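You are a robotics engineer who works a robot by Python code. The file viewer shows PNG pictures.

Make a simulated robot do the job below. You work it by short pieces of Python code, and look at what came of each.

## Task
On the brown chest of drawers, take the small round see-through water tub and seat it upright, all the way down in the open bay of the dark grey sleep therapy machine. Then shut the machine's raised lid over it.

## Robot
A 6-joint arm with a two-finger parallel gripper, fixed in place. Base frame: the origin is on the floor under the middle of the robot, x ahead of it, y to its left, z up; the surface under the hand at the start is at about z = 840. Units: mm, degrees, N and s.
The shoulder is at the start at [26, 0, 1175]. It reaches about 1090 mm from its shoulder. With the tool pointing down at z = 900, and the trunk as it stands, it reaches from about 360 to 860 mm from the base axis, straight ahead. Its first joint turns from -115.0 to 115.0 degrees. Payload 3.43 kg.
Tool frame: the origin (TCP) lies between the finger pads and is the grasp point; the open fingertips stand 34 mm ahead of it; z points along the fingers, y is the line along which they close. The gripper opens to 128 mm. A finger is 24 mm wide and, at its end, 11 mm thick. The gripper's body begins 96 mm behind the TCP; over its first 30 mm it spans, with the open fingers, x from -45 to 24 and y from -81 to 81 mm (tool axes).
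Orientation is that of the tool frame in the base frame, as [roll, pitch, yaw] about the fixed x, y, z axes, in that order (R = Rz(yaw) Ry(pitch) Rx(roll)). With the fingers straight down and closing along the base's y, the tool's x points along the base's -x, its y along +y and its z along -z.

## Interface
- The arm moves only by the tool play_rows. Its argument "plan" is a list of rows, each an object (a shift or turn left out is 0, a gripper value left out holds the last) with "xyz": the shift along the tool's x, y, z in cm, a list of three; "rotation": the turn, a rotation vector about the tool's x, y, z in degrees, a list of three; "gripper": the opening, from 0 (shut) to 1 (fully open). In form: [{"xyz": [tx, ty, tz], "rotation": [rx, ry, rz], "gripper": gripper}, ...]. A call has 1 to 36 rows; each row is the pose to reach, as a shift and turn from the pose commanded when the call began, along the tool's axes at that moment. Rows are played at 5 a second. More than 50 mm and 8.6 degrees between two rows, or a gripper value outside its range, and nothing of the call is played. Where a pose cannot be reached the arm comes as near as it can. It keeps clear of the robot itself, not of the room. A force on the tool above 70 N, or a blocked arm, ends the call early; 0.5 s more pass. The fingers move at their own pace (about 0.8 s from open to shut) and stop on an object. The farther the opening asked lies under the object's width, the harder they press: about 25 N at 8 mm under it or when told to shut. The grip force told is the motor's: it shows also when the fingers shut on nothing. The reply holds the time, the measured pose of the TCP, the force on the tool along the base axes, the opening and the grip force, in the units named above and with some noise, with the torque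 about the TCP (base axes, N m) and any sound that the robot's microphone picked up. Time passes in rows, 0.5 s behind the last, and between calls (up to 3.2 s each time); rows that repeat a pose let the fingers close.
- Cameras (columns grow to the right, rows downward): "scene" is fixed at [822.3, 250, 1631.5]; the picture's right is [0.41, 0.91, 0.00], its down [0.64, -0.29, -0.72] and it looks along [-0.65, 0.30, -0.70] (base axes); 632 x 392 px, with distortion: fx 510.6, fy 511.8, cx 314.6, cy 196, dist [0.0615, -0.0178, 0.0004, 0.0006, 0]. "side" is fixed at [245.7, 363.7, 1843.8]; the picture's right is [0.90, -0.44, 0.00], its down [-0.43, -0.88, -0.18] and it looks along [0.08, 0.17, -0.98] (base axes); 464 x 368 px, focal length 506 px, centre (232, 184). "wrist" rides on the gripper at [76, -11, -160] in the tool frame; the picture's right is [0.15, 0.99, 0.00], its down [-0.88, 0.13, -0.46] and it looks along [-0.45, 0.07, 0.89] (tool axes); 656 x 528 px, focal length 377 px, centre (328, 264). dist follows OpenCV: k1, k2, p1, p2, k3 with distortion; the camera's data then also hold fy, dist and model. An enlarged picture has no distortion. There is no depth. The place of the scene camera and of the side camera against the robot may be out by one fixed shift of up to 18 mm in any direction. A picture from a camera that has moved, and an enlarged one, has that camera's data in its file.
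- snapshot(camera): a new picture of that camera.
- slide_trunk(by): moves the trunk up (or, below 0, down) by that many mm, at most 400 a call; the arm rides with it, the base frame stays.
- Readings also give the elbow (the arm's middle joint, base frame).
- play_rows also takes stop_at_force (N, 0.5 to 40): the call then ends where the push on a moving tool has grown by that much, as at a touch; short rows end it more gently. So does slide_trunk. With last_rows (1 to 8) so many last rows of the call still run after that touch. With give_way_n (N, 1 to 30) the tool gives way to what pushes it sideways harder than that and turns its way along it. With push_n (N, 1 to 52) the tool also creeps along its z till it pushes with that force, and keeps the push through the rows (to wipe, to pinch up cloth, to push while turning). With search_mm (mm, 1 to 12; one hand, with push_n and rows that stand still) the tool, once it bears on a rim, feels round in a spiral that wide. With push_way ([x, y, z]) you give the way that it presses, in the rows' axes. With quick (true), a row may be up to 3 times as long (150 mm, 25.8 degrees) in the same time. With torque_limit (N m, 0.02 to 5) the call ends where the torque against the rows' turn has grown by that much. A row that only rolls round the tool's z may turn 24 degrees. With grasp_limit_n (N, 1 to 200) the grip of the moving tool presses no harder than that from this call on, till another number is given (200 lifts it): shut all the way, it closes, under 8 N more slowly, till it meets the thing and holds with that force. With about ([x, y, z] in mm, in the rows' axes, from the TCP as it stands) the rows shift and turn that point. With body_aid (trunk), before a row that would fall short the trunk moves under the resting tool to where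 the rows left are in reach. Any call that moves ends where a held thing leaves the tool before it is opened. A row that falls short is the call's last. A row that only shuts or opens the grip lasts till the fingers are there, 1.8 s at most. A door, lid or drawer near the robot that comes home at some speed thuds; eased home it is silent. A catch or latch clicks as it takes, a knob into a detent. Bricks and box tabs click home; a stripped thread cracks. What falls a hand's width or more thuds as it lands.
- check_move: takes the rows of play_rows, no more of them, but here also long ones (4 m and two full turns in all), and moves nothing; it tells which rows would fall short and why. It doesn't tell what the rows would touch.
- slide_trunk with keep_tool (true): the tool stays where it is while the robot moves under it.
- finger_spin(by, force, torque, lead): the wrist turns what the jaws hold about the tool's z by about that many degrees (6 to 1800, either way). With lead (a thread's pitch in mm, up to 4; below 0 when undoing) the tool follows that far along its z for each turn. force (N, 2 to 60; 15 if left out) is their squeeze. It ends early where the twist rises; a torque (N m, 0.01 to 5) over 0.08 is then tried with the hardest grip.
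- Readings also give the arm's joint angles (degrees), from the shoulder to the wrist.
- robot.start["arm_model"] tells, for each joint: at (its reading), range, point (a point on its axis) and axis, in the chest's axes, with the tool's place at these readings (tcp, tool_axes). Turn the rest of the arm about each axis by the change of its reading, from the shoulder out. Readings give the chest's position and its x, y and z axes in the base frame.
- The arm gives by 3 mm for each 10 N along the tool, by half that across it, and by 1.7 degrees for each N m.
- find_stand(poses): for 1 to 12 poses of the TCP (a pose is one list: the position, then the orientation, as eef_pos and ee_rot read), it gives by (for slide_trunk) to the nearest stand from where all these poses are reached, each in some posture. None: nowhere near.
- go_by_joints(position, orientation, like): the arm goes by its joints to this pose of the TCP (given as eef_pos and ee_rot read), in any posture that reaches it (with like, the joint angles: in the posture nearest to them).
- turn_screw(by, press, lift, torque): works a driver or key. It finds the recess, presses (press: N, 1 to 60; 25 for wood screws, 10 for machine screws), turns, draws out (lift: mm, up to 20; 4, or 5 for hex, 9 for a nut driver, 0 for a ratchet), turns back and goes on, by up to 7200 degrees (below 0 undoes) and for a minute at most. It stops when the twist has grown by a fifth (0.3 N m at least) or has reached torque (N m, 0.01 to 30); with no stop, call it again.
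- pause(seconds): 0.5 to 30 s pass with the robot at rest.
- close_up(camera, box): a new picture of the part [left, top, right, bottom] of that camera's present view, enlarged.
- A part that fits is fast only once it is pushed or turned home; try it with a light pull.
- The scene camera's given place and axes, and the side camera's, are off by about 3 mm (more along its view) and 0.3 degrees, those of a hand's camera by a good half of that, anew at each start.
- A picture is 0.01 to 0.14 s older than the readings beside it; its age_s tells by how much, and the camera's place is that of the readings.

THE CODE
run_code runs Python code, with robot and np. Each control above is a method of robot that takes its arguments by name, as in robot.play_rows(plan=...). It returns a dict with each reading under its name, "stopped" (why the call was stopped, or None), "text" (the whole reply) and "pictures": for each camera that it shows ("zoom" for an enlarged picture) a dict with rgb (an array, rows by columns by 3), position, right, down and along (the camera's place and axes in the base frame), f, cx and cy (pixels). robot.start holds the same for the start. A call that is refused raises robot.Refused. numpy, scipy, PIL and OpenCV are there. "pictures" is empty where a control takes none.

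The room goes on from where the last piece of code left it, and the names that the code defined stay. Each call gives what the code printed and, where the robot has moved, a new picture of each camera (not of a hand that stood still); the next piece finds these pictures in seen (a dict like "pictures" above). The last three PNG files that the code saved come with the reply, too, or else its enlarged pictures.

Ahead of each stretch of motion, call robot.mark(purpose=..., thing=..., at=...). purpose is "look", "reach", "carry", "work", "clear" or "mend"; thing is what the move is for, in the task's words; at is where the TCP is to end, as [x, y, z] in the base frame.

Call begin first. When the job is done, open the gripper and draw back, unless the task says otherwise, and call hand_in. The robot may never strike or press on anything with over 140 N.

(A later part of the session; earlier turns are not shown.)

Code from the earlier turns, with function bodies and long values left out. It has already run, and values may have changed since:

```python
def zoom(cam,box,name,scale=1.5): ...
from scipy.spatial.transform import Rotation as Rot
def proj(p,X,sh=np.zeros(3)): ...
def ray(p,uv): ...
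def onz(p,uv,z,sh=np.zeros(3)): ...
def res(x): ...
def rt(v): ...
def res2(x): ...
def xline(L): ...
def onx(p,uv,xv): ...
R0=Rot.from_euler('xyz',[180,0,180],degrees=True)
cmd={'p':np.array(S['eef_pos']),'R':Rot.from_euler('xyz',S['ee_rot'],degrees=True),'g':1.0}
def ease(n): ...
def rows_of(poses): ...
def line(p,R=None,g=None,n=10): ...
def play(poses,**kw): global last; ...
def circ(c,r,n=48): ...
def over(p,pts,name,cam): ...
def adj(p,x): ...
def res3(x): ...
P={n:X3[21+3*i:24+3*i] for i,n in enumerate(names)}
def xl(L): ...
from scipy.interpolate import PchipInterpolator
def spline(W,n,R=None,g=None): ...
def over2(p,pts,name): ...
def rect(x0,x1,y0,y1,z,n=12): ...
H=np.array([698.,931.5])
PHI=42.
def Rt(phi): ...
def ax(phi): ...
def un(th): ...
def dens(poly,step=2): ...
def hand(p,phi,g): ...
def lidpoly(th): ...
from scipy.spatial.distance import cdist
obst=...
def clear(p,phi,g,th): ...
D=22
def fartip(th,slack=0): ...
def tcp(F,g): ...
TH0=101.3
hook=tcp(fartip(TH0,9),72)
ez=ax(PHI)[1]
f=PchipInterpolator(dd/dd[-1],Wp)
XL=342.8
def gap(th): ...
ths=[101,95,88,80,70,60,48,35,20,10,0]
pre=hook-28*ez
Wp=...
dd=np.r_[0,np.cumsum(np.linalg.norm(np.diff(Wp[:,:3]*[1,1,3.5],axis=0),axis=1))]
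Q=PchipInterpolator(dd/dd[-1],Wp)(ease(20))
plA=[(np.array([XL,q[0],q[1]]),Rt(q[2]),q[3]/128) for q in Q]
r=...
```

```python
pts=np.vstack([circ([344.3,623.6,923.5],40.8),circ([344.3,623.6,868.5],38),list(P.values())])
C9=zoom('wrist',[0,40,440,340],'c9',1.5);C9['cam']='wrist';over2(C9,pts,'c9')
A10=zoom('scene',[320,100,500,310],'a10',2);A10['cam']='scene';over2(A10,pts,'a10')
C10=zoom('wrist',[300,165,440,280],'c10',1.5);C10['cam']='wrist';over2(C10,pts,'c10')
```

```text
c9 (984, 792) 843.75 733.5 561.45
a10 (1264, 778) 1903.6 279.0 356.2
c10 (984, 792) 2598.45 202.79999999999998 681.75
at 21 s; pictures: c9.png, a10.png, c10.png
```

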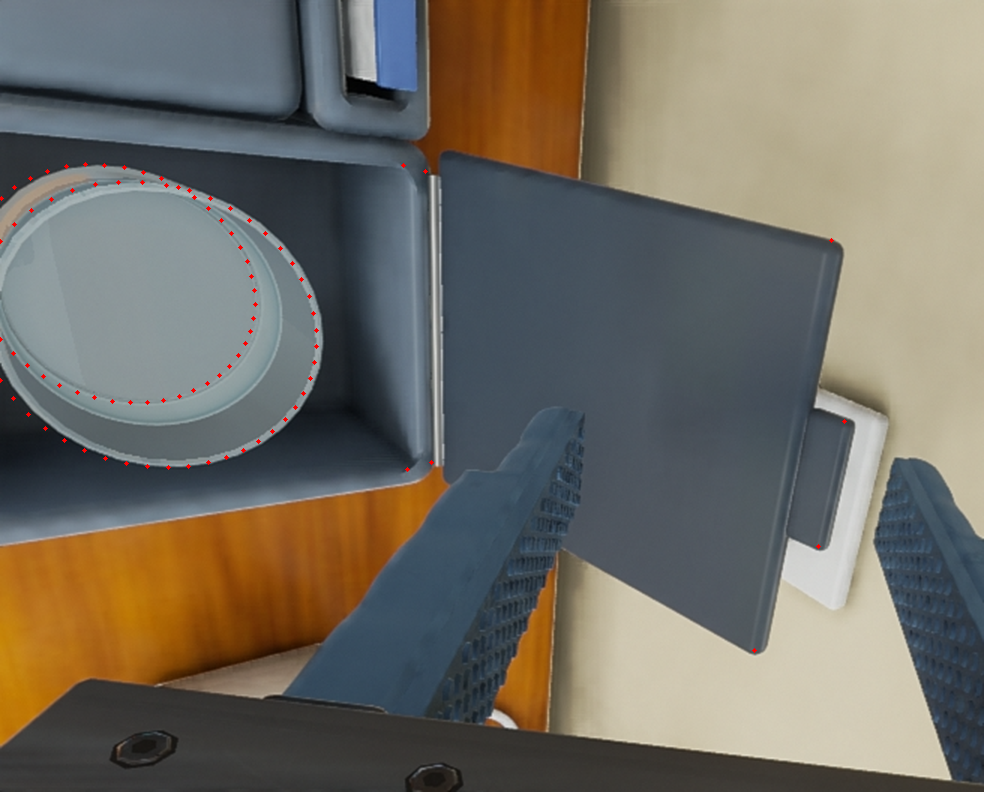

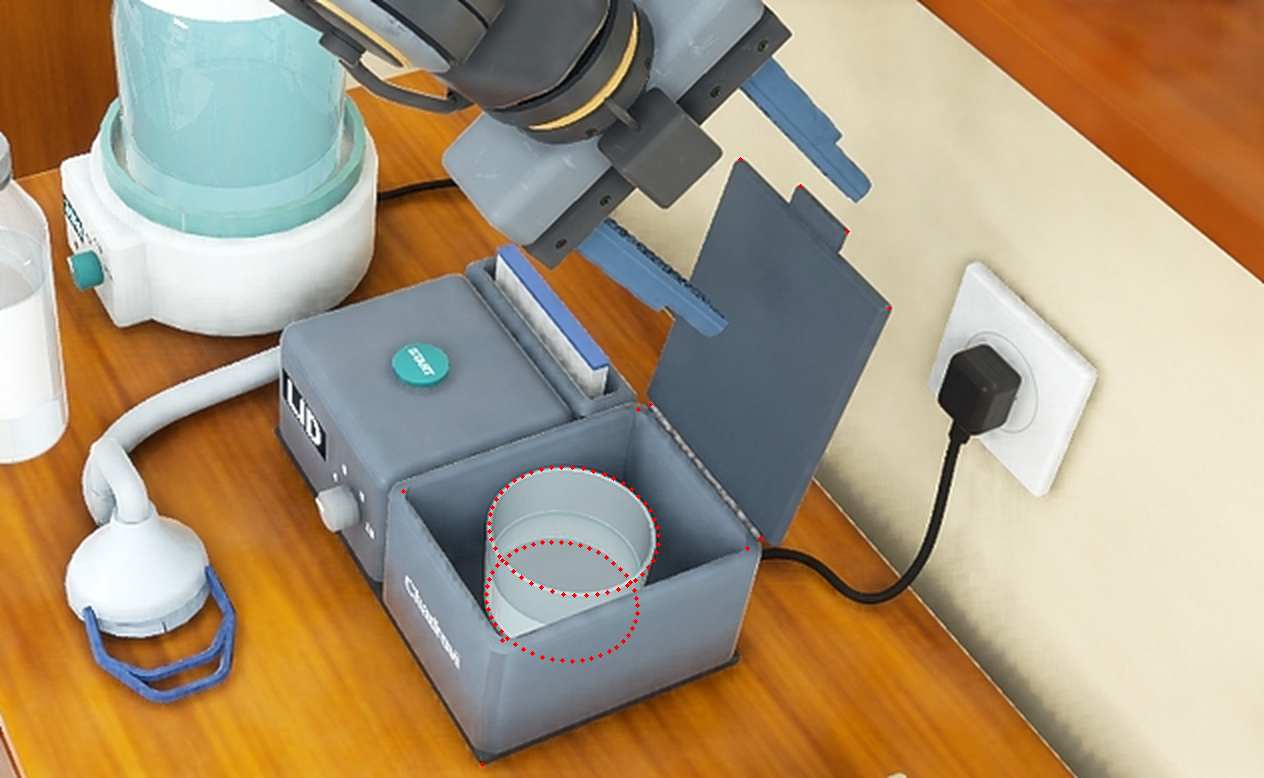

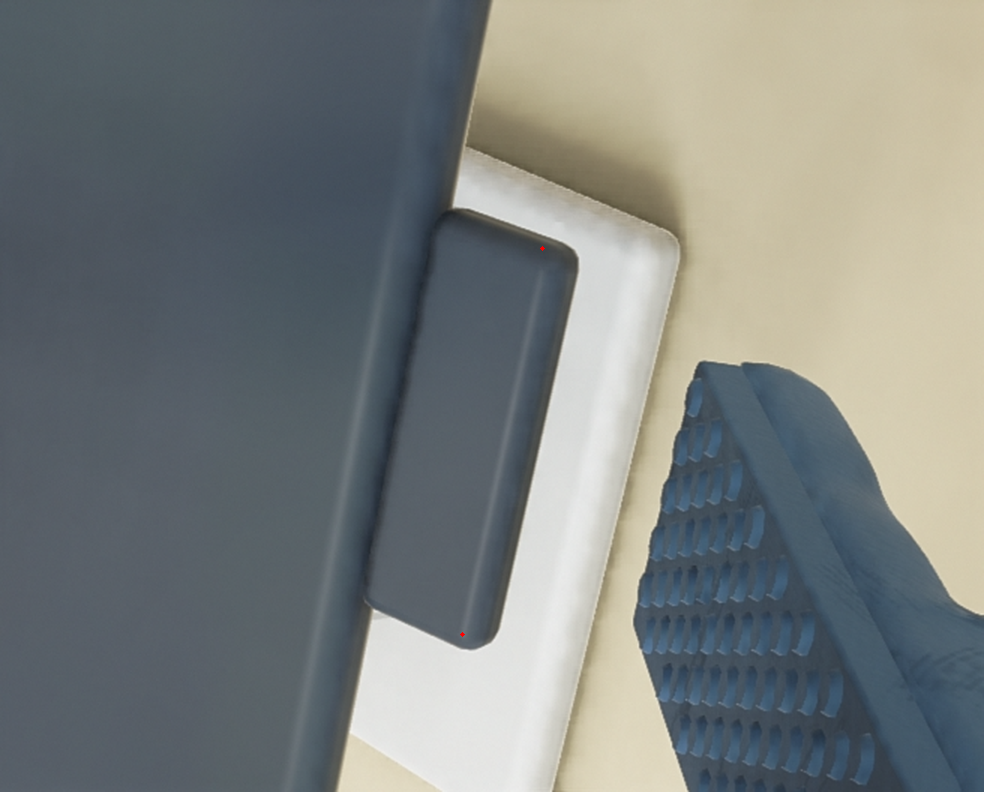

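```python
H=np.array([698.7,931.5])
def arcpt(th,slack=0,g=None):
    global D
    D=float(np.interp(th,[0,70,TH0],[22,21,23]))
    g=gap(th) if g is None else g
    return [*tcp(fartip(th,slack),g+1.5),g]
def gap(th): return float(np.interp(th,[0,58,85,TH0],[31,31,48,68]))
def path(W,n):
    W=np.vstack([[*cmd['p'][1:],cmd['g']*128],W]);d=np.r_[0,np.cumsum(np.linalg.norm(np.diff(W[:,:2],axis=0),axis=1))]
    return [(np.array([XL,q[0],q[1]]),Rt(PHI),q[2]/128) for q in PchipInterpolator(d/d[-1],W)(ease(n))]
r=play(path([arcpt(TH0,6,72)],4))
if np.linalg.norm(r['force'])<4:
    pl=path([arcpt(th) for th in (100,95,90,85,80,75,70)],10)
    robot.mark(purpose='work',thing="machine's lid",at=[XL,*arcpt(0)[:2]])
    r=play(pl)
```

```text
time_s: 21.8
eef_pos: [343.8, 706.8, 1074.9]
ee_rot: [138.2, 0.1, 179.9]
force: [0.1, -0.5, 0.3]
moment: [0.0, -0.01, -0.02]
gripper_width: 73.9
gripper_force: 0.1
joint angles: [-59.6, 34.9, 0.0, 94.4, 57.6, 23.4, 11.1]
elbow: [162.7, 235.3, 1493.1]
joints allow a turn about the tool's z of: [160.0, -180.0]
trunk travel left (down, up): [-690.0, 100.0]
chest position: [27.4, -0.7, 1175.2]
chest axes: [[1.0, 0.0, 0.0], [0.0, 1.0, -0.0002], [0.0, 0.0002, 1.0]]
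time_s: 24.2
eef_pos: [343.3, 626.3, 1079.5]
ee_rot: [138.3, 0.0, 179.8]
force: [-0.5, 0.1, 0.9]
moment: [0.0, -0.03, -0.02]
gripper_width: 39.0
gripper_force: 0.1
joint angles: [-55.4, 27.0, 0.0, 107.3, 68.1, 23.9, -3.4]
elbow: [155.4, 189.3, 1530.2]
joints allow a turn about the tool's z of: [170.0, -170.0]
trunk travel left (down, up): [-690.0, 100.0]
chest position: [27.3, -0.8, 1175.2]
chest axes: [[1.0, 0.0, 0.0], [0.0, 1.0, -0.0001], [0.0, 0.0001, 1.0]]
at 24 s; pictures: scene, wrist, side
```

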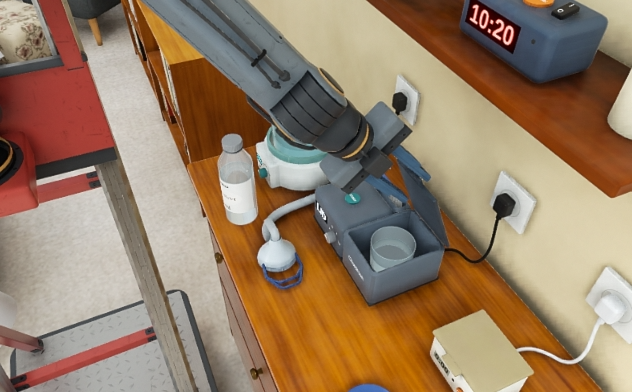

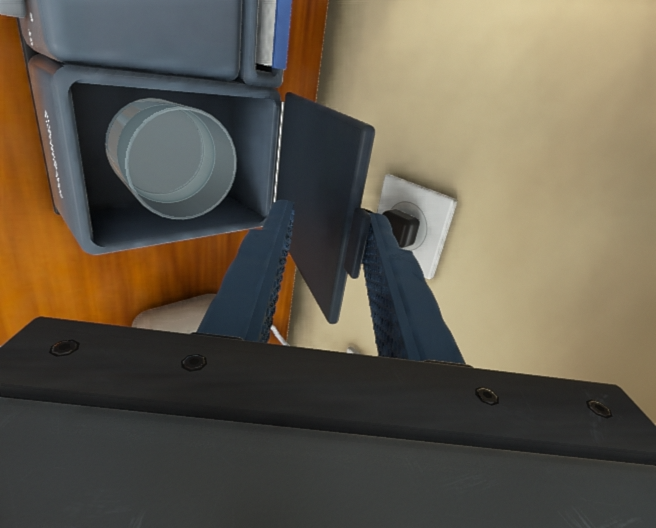

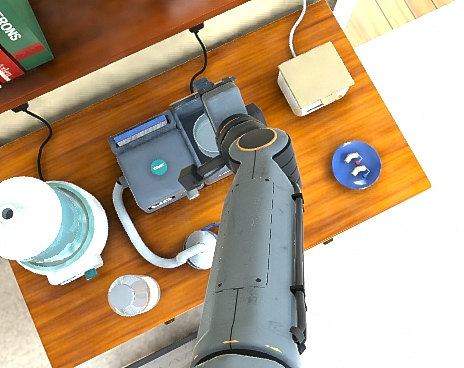

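```python
robot.mark(purpose='work',thing="machine's lid",at=[XL,*arcpt(0)[:2]])
pl=path([arcpt(th) for th in (62,55,48,41,34,27,20,13,5)],14)
r=play(pl)
A11=zoom('scene',[290,190,460,320],'a11',2);A11['cam']='scene'
C11=zoom('wrist',[200,100,520,350],'c11',1.5);C11['cam']='wrist'
```

```text
time_s: 27.4
eef_pos: [342.6, 526.7, 962.9]
ee_rot: [138.2, 0.1, 179.8]
force: [-0.3, -0.9, 0.5]
moment: [0.01, 0.01, 0.05]
gripper_width: 31.6
gripper_force: 0.1
joint angles: [-48.7, 31.9, 0.0, 122.0, 105.8, 27.0, -50.6]
elbow: [192.4, 195.0, 1512.7]
joints allow a turn about the tool's z of: [220.0, -120.0]
trunk travel left (down, up): [-690.0, 100.0]
chest position: [27.4, -0.8, 1175.2]
chest axes: [[1.0, 0.0, 0.0], [0.0, 1.0, -0.0001], [0.0, 0.0001, 1.0]]
a11 (1264, 778) 3077.2 270.2 35.8
c11 (984, 792) 1160.25 393.59999999999997 515.8499999999999
at 27 s; pictures: scene, wrist, side, a11.png, c11.png
```

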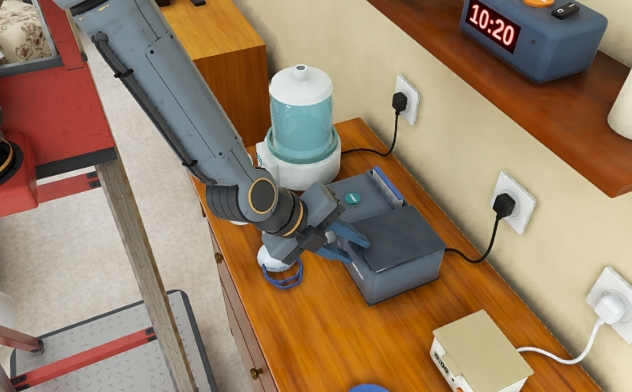

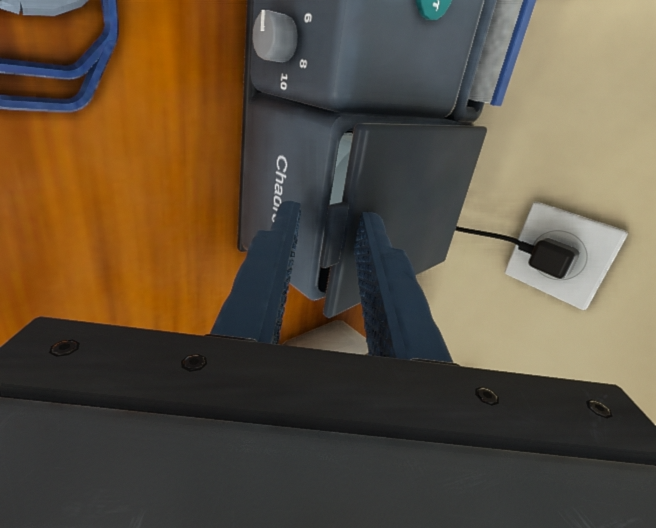

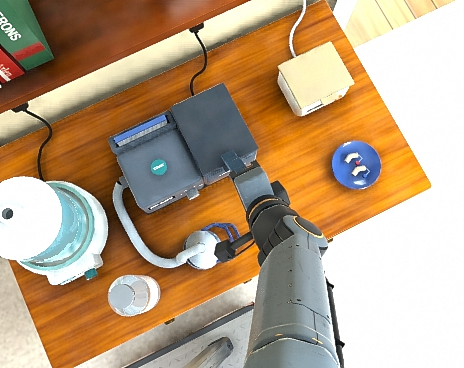

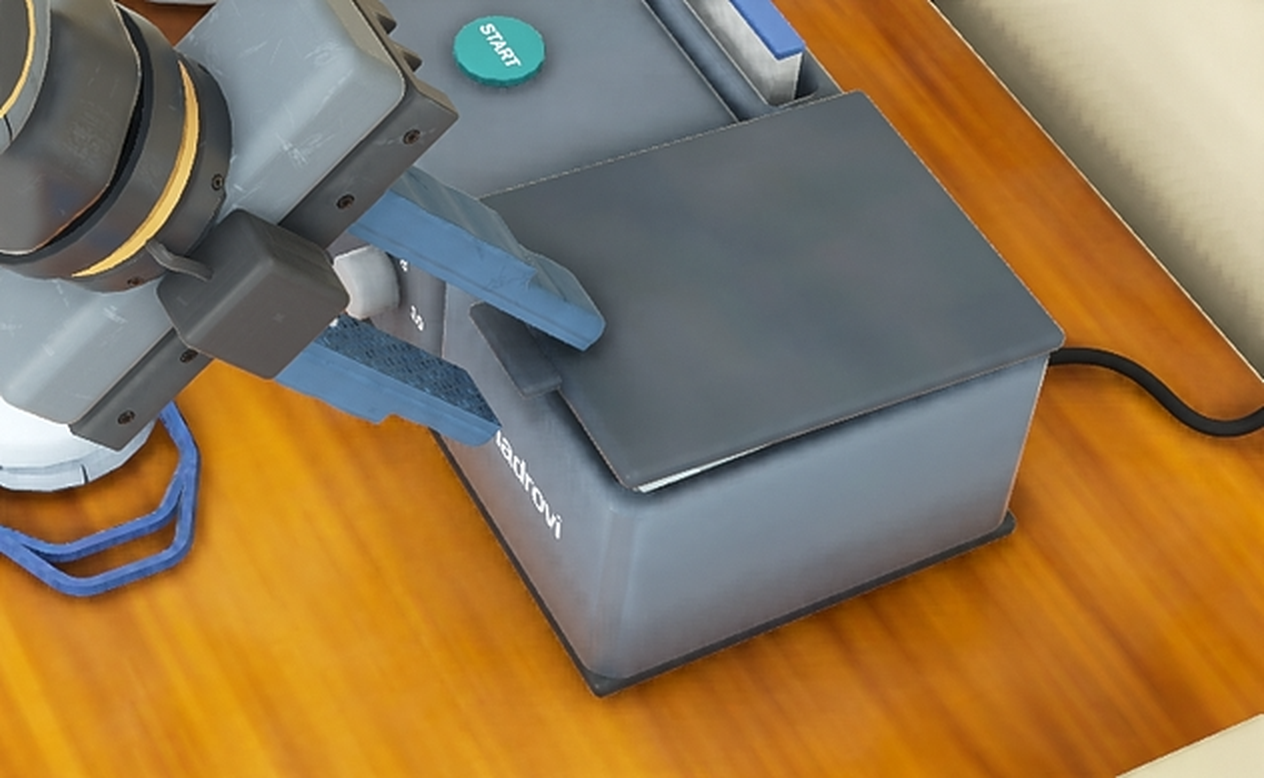

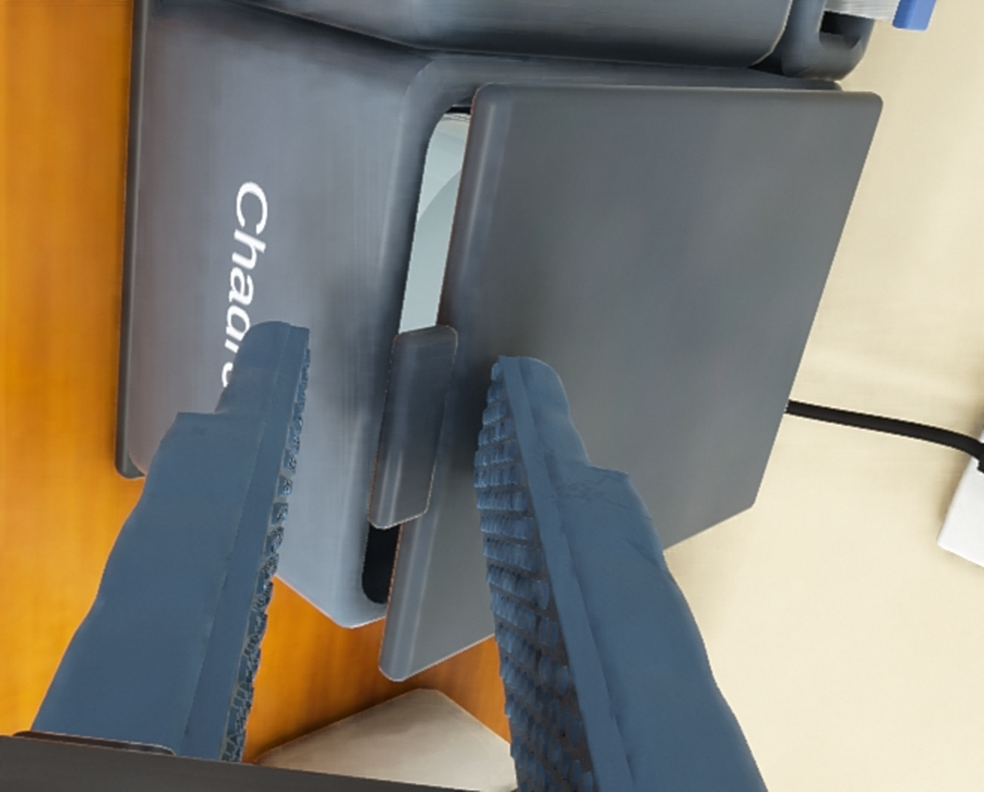

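```python
robot.mark(purpose='work',thing="machine's lid",at=[XL,526.3,949])
pl=[(np.array([XL,526.3,z]),Rt(PHI),None) for z in np.r_[960.5,957.5,955,np.arange(953,940,-1.5)]]
r=play(pl,stop_at_force=10)
A12=zoom('scene',[290,190,460,320],'a12',2);A12['cam']='scene'
C12=zoom('wrist',[200,100,520,350],'c12',1.5);C12['cam']='wrist'
```

```text
time_s: 29.6
eef_pos: [343.8, 526.1, 952.0]
ee_rot: [137.7, 0.0, 180.0]
force: [-1.0, -0.3, 3.6]
moment: [0.11, -0.01, 0.0]
gripper_width: 32.0
gripper_force: 1.7
joint angles: [-48.4, 33.4, 0.0, 122.1, 108.9, 28.2, -54.4]
elbow: [200.4, 202.0, 1500.3]
joints allow a turn about the tool's z of: [220.0, -120.0]
trunk travel left (down, up): [-690.0, 100.0]
chest position: [27.3, -0.9, 1175.2]
chest axes: [[1.0, -0.0001, 0.0001], [0.0001, 1.0, 0.0], [-0.0001, 0.0, 1.0]]
stopped in row 9: the force on the tool changed by as much as was asked; the commanded pose now lies on the row's line, as far along as the tool got
a12 (1264, 778) 3077.2 270.2 35.8
c12 (984, 792) 1160.25 393.59999999999997 515.8499999999999
at 30 s; pictures: scene, wrist, side, a12.png, c12.png
```

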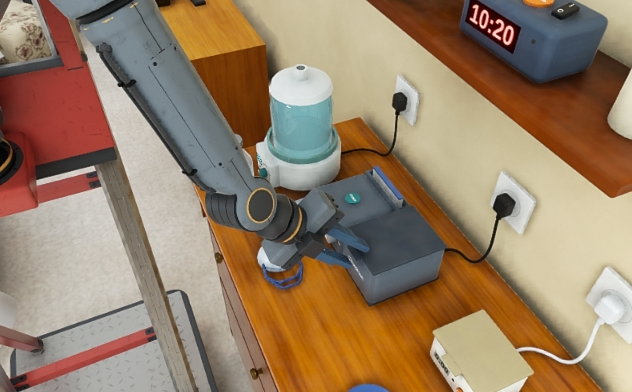

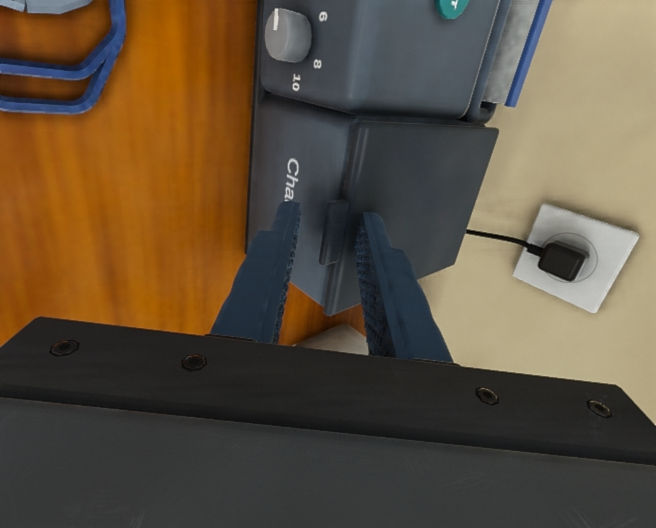

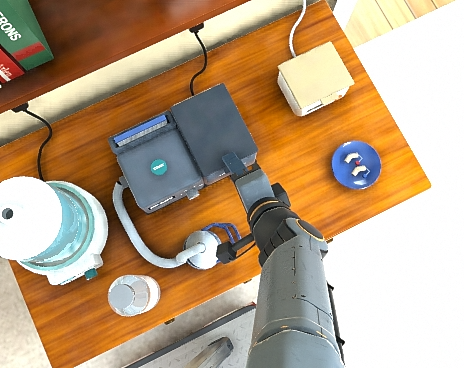

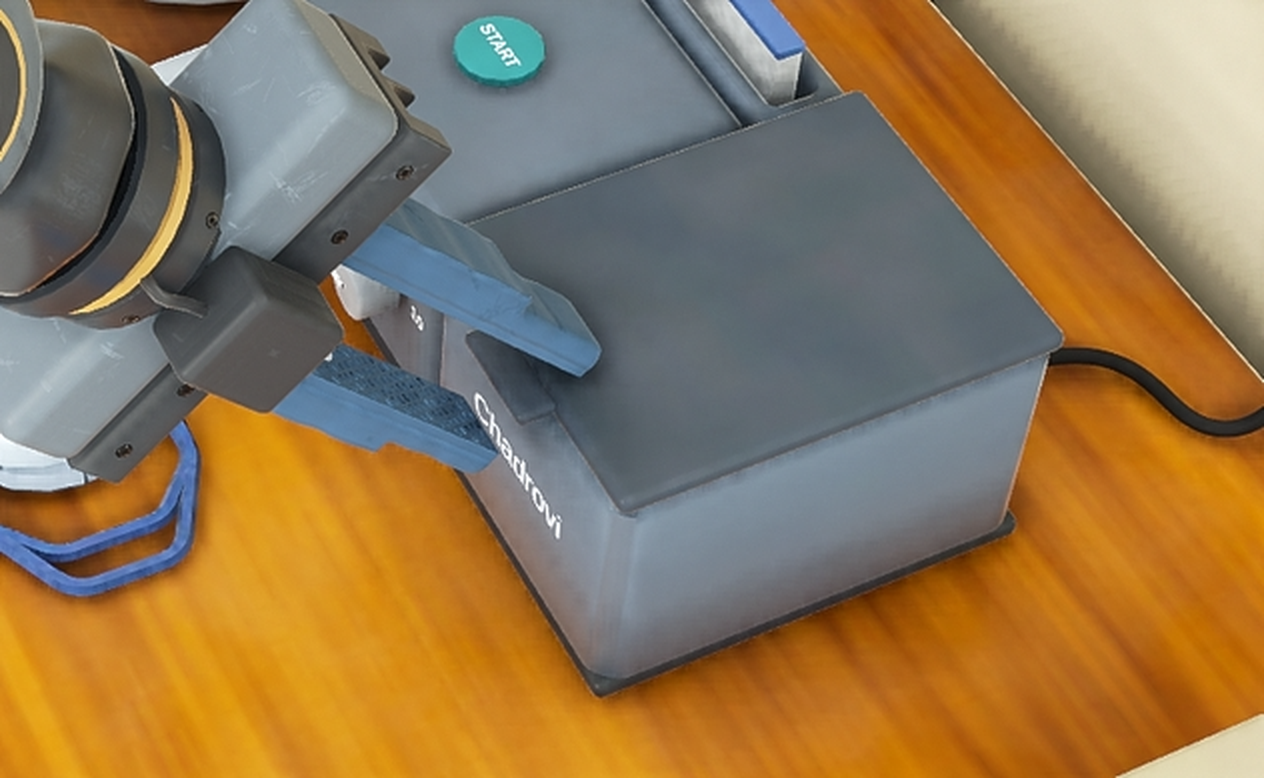

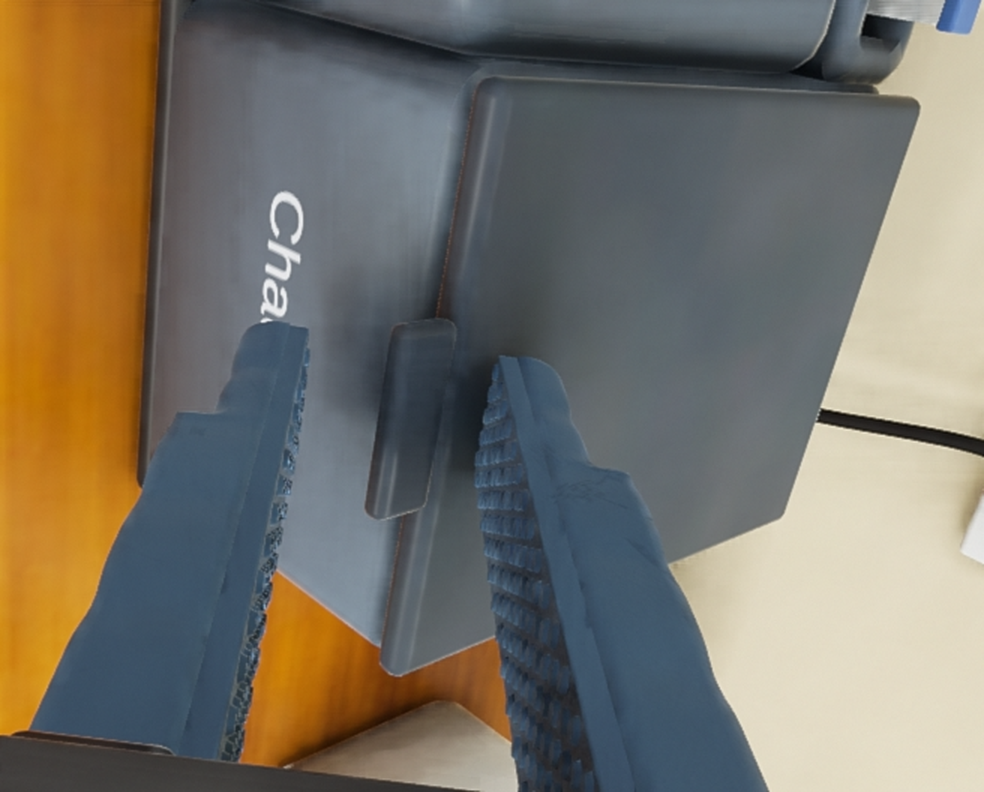

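```python
B13=zoom('side',[135,170,215,230],'b13',2)
C13=zoom('wrist',[290,100,400,200],'c13',1.5)
A13=zoom('scene',[355,235,455,300],'a13',2)
```

```text
b13 (928, 736) 5864.2 1125.2 182.4
c13 (984, 792) 2988.1499999999996 357.29999999999995 1298.85
a13 (1264, 778) 6142.8 -450.4 -465.6
at 30 s; pictures: b13.png, c13.png, a13.png
```

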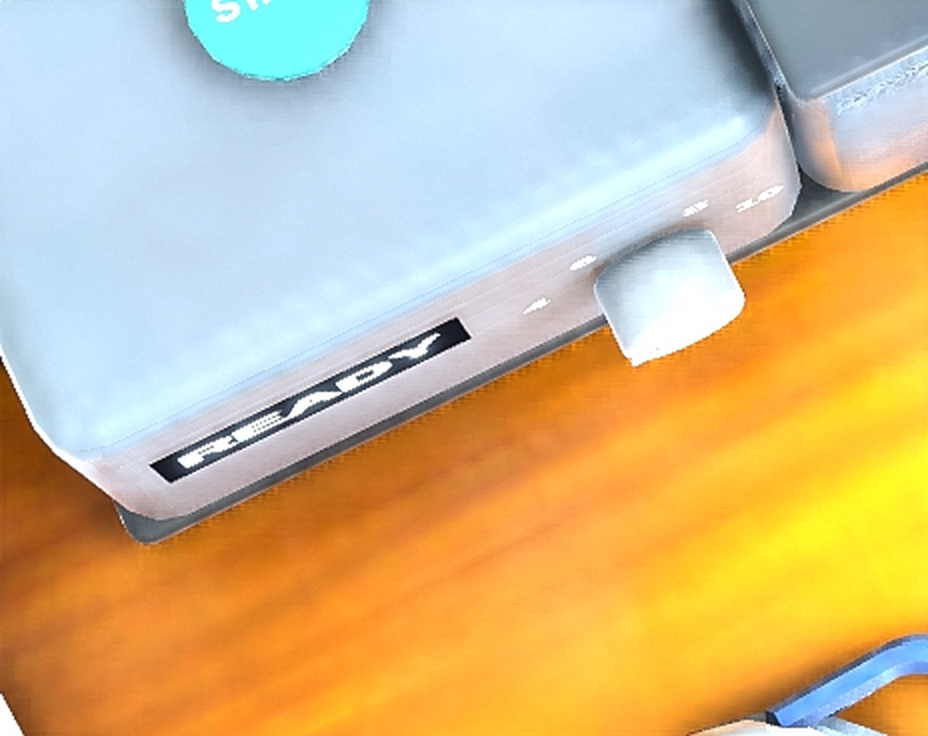

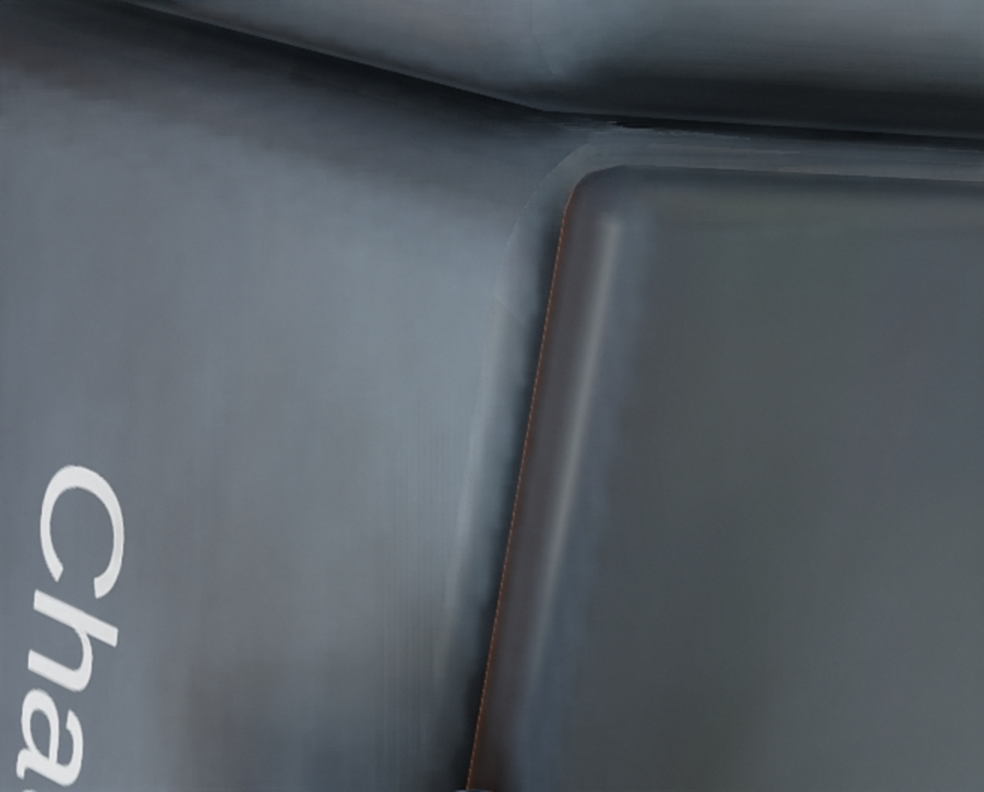

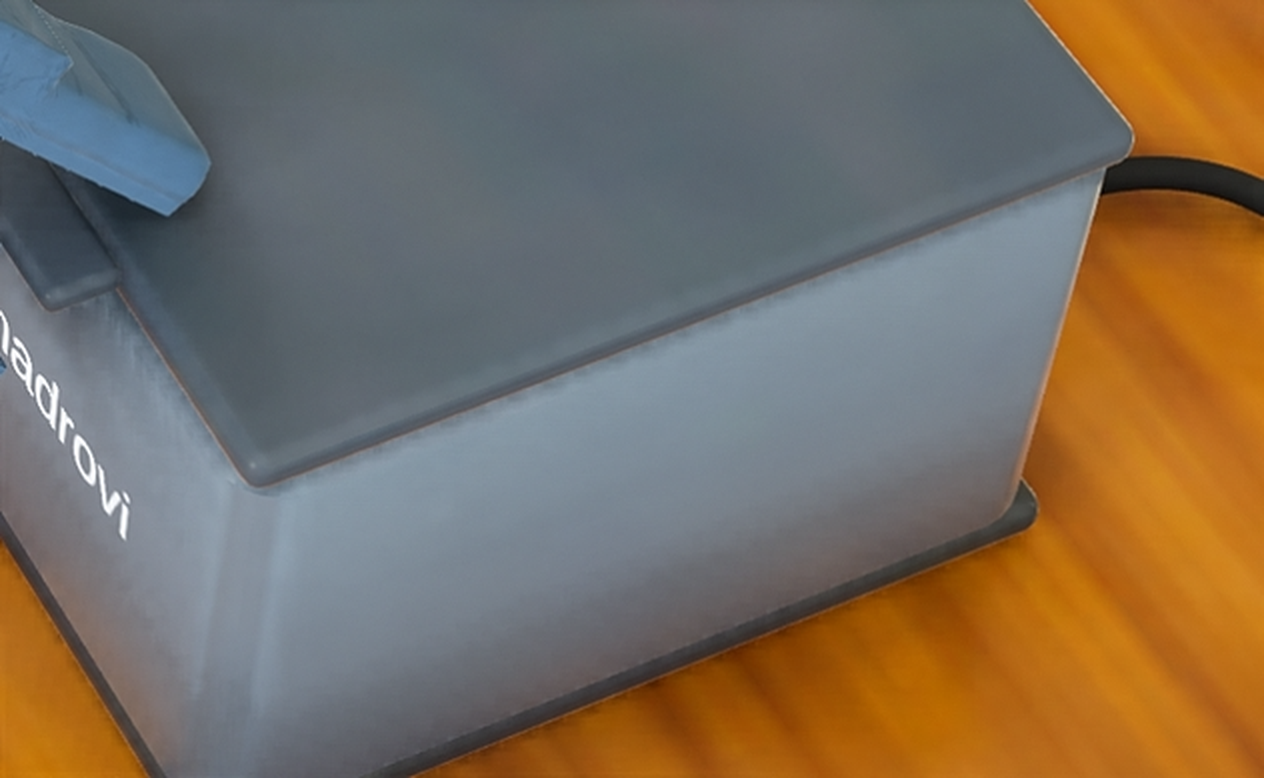

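```python
p0=cmd['p'].copy();back=-np.r_[0,ax(PHI)[1]]
E=np.array([343,465,1075.])
pl=spline([p0+back*35,p0+back*60+[0,0,8],E],10,R=Rt(PHI),g=1.0)
ck=robot.check_move(plan=rows_of(pl));print(ck['text'])
robot.mark(purpose='clear',thing="machine's lid",at=list(E))
r=play(pl)
A14=zoom('scene',[290,160,470,320],'a14',2)
B14=zoom('side',[95,70,295,230],'b14',2)
```

```text
every row is in reach
time_s: 32.1
eef_pos: [342.7, 466.0, 1075.3]
ee_rot: [138.4, -0.2, 179.8]
force: [-0.2, 0.7, 0.6]
moment: [0.02, -0.03, 0.02]
gripper_width: 128.1
gripper_force: 0.0
joint angles: [-43.2, 14.8, 0.0, 127.6, 78.5, 29.7, -25.2]
elbow: [133.8, 96.7, 1567.9]
joints allow a turn about the tool's z of: [200.0, -140.0]
trunk travel left (down, up): [-690.0, 100.0]
chest position: [27.4, -0.8, 1175.2]
chest axes: [[1.0, 0.0, 0.0], [0.0, 1.0, -0.0001], [0.0, 0.0001, 1.0]]
a14 (1264, 778) 2499.2 314.2 175.6
b14 (928, 736) 2325.4 634.2 524.4
at 32 s; pictures: scene, wrist, side, a14.png, b14.png
```

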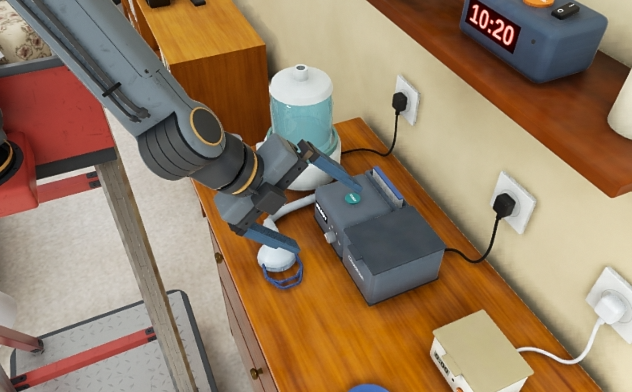

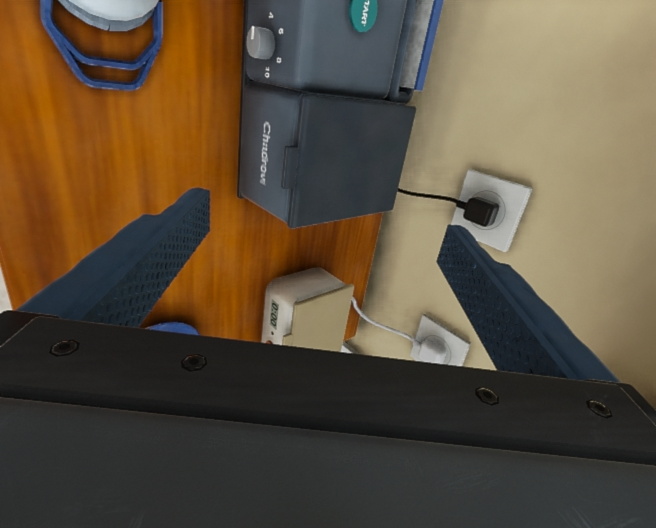

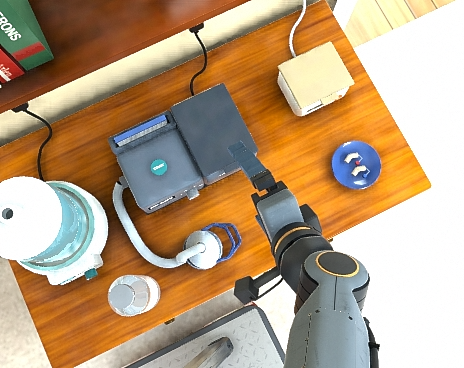

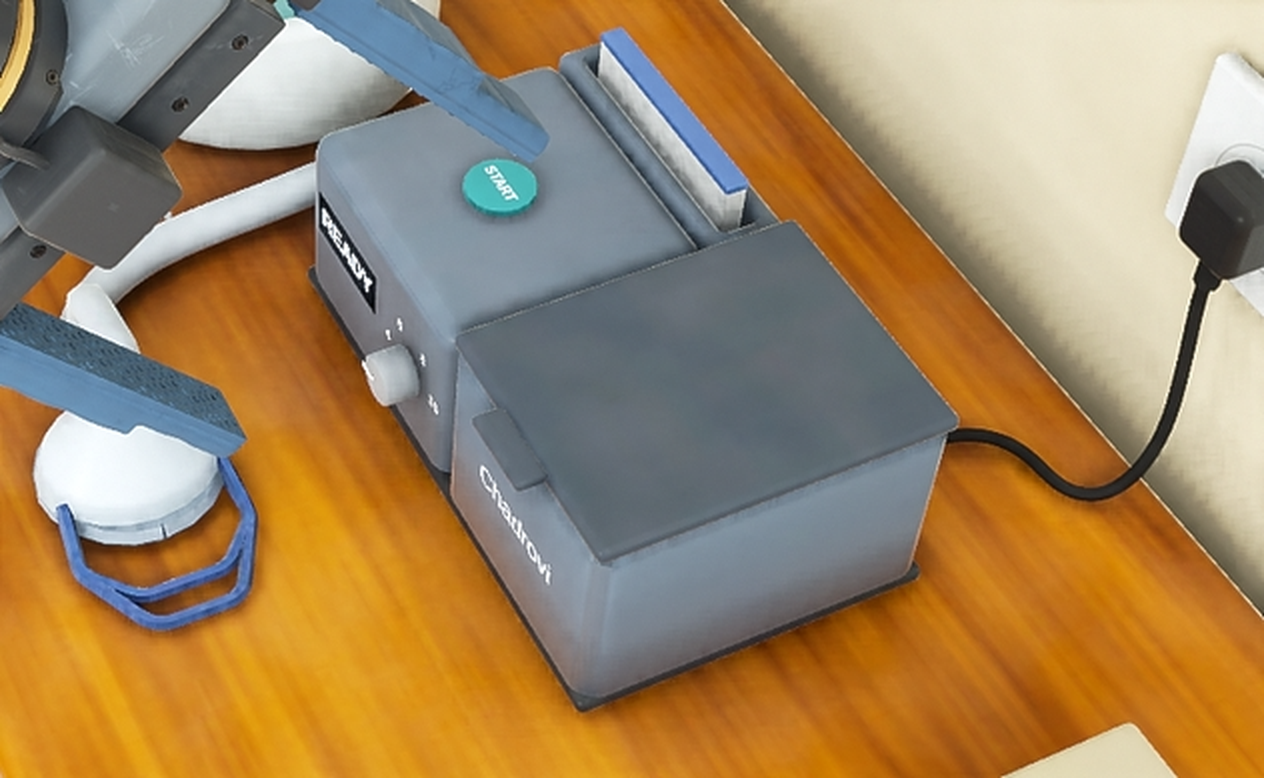

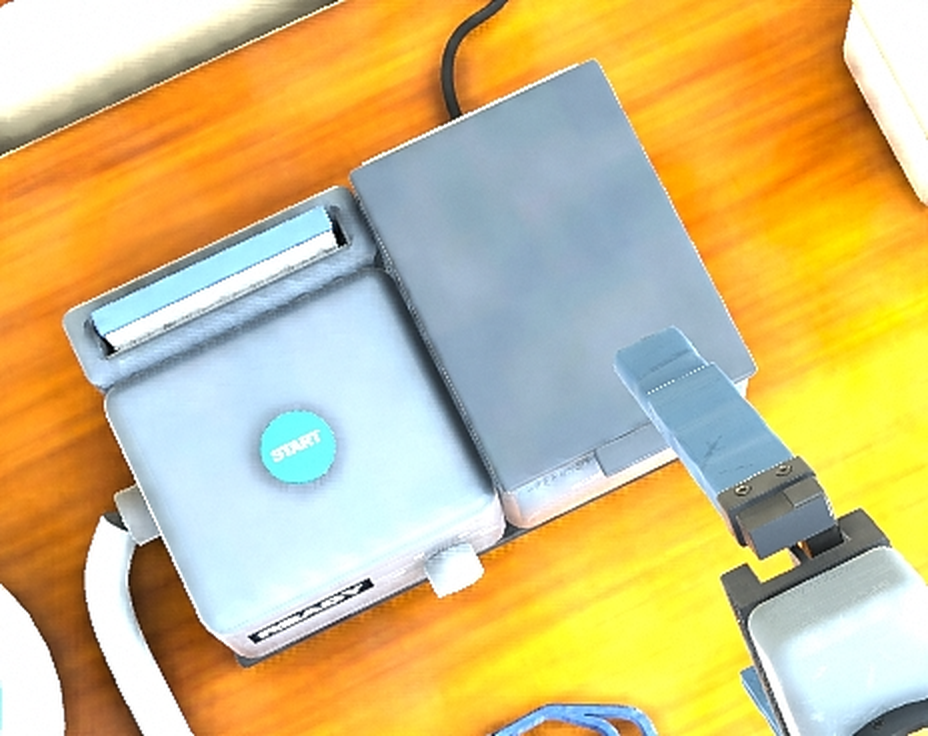

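Request:
hand_in()

```text
Handed in.
```

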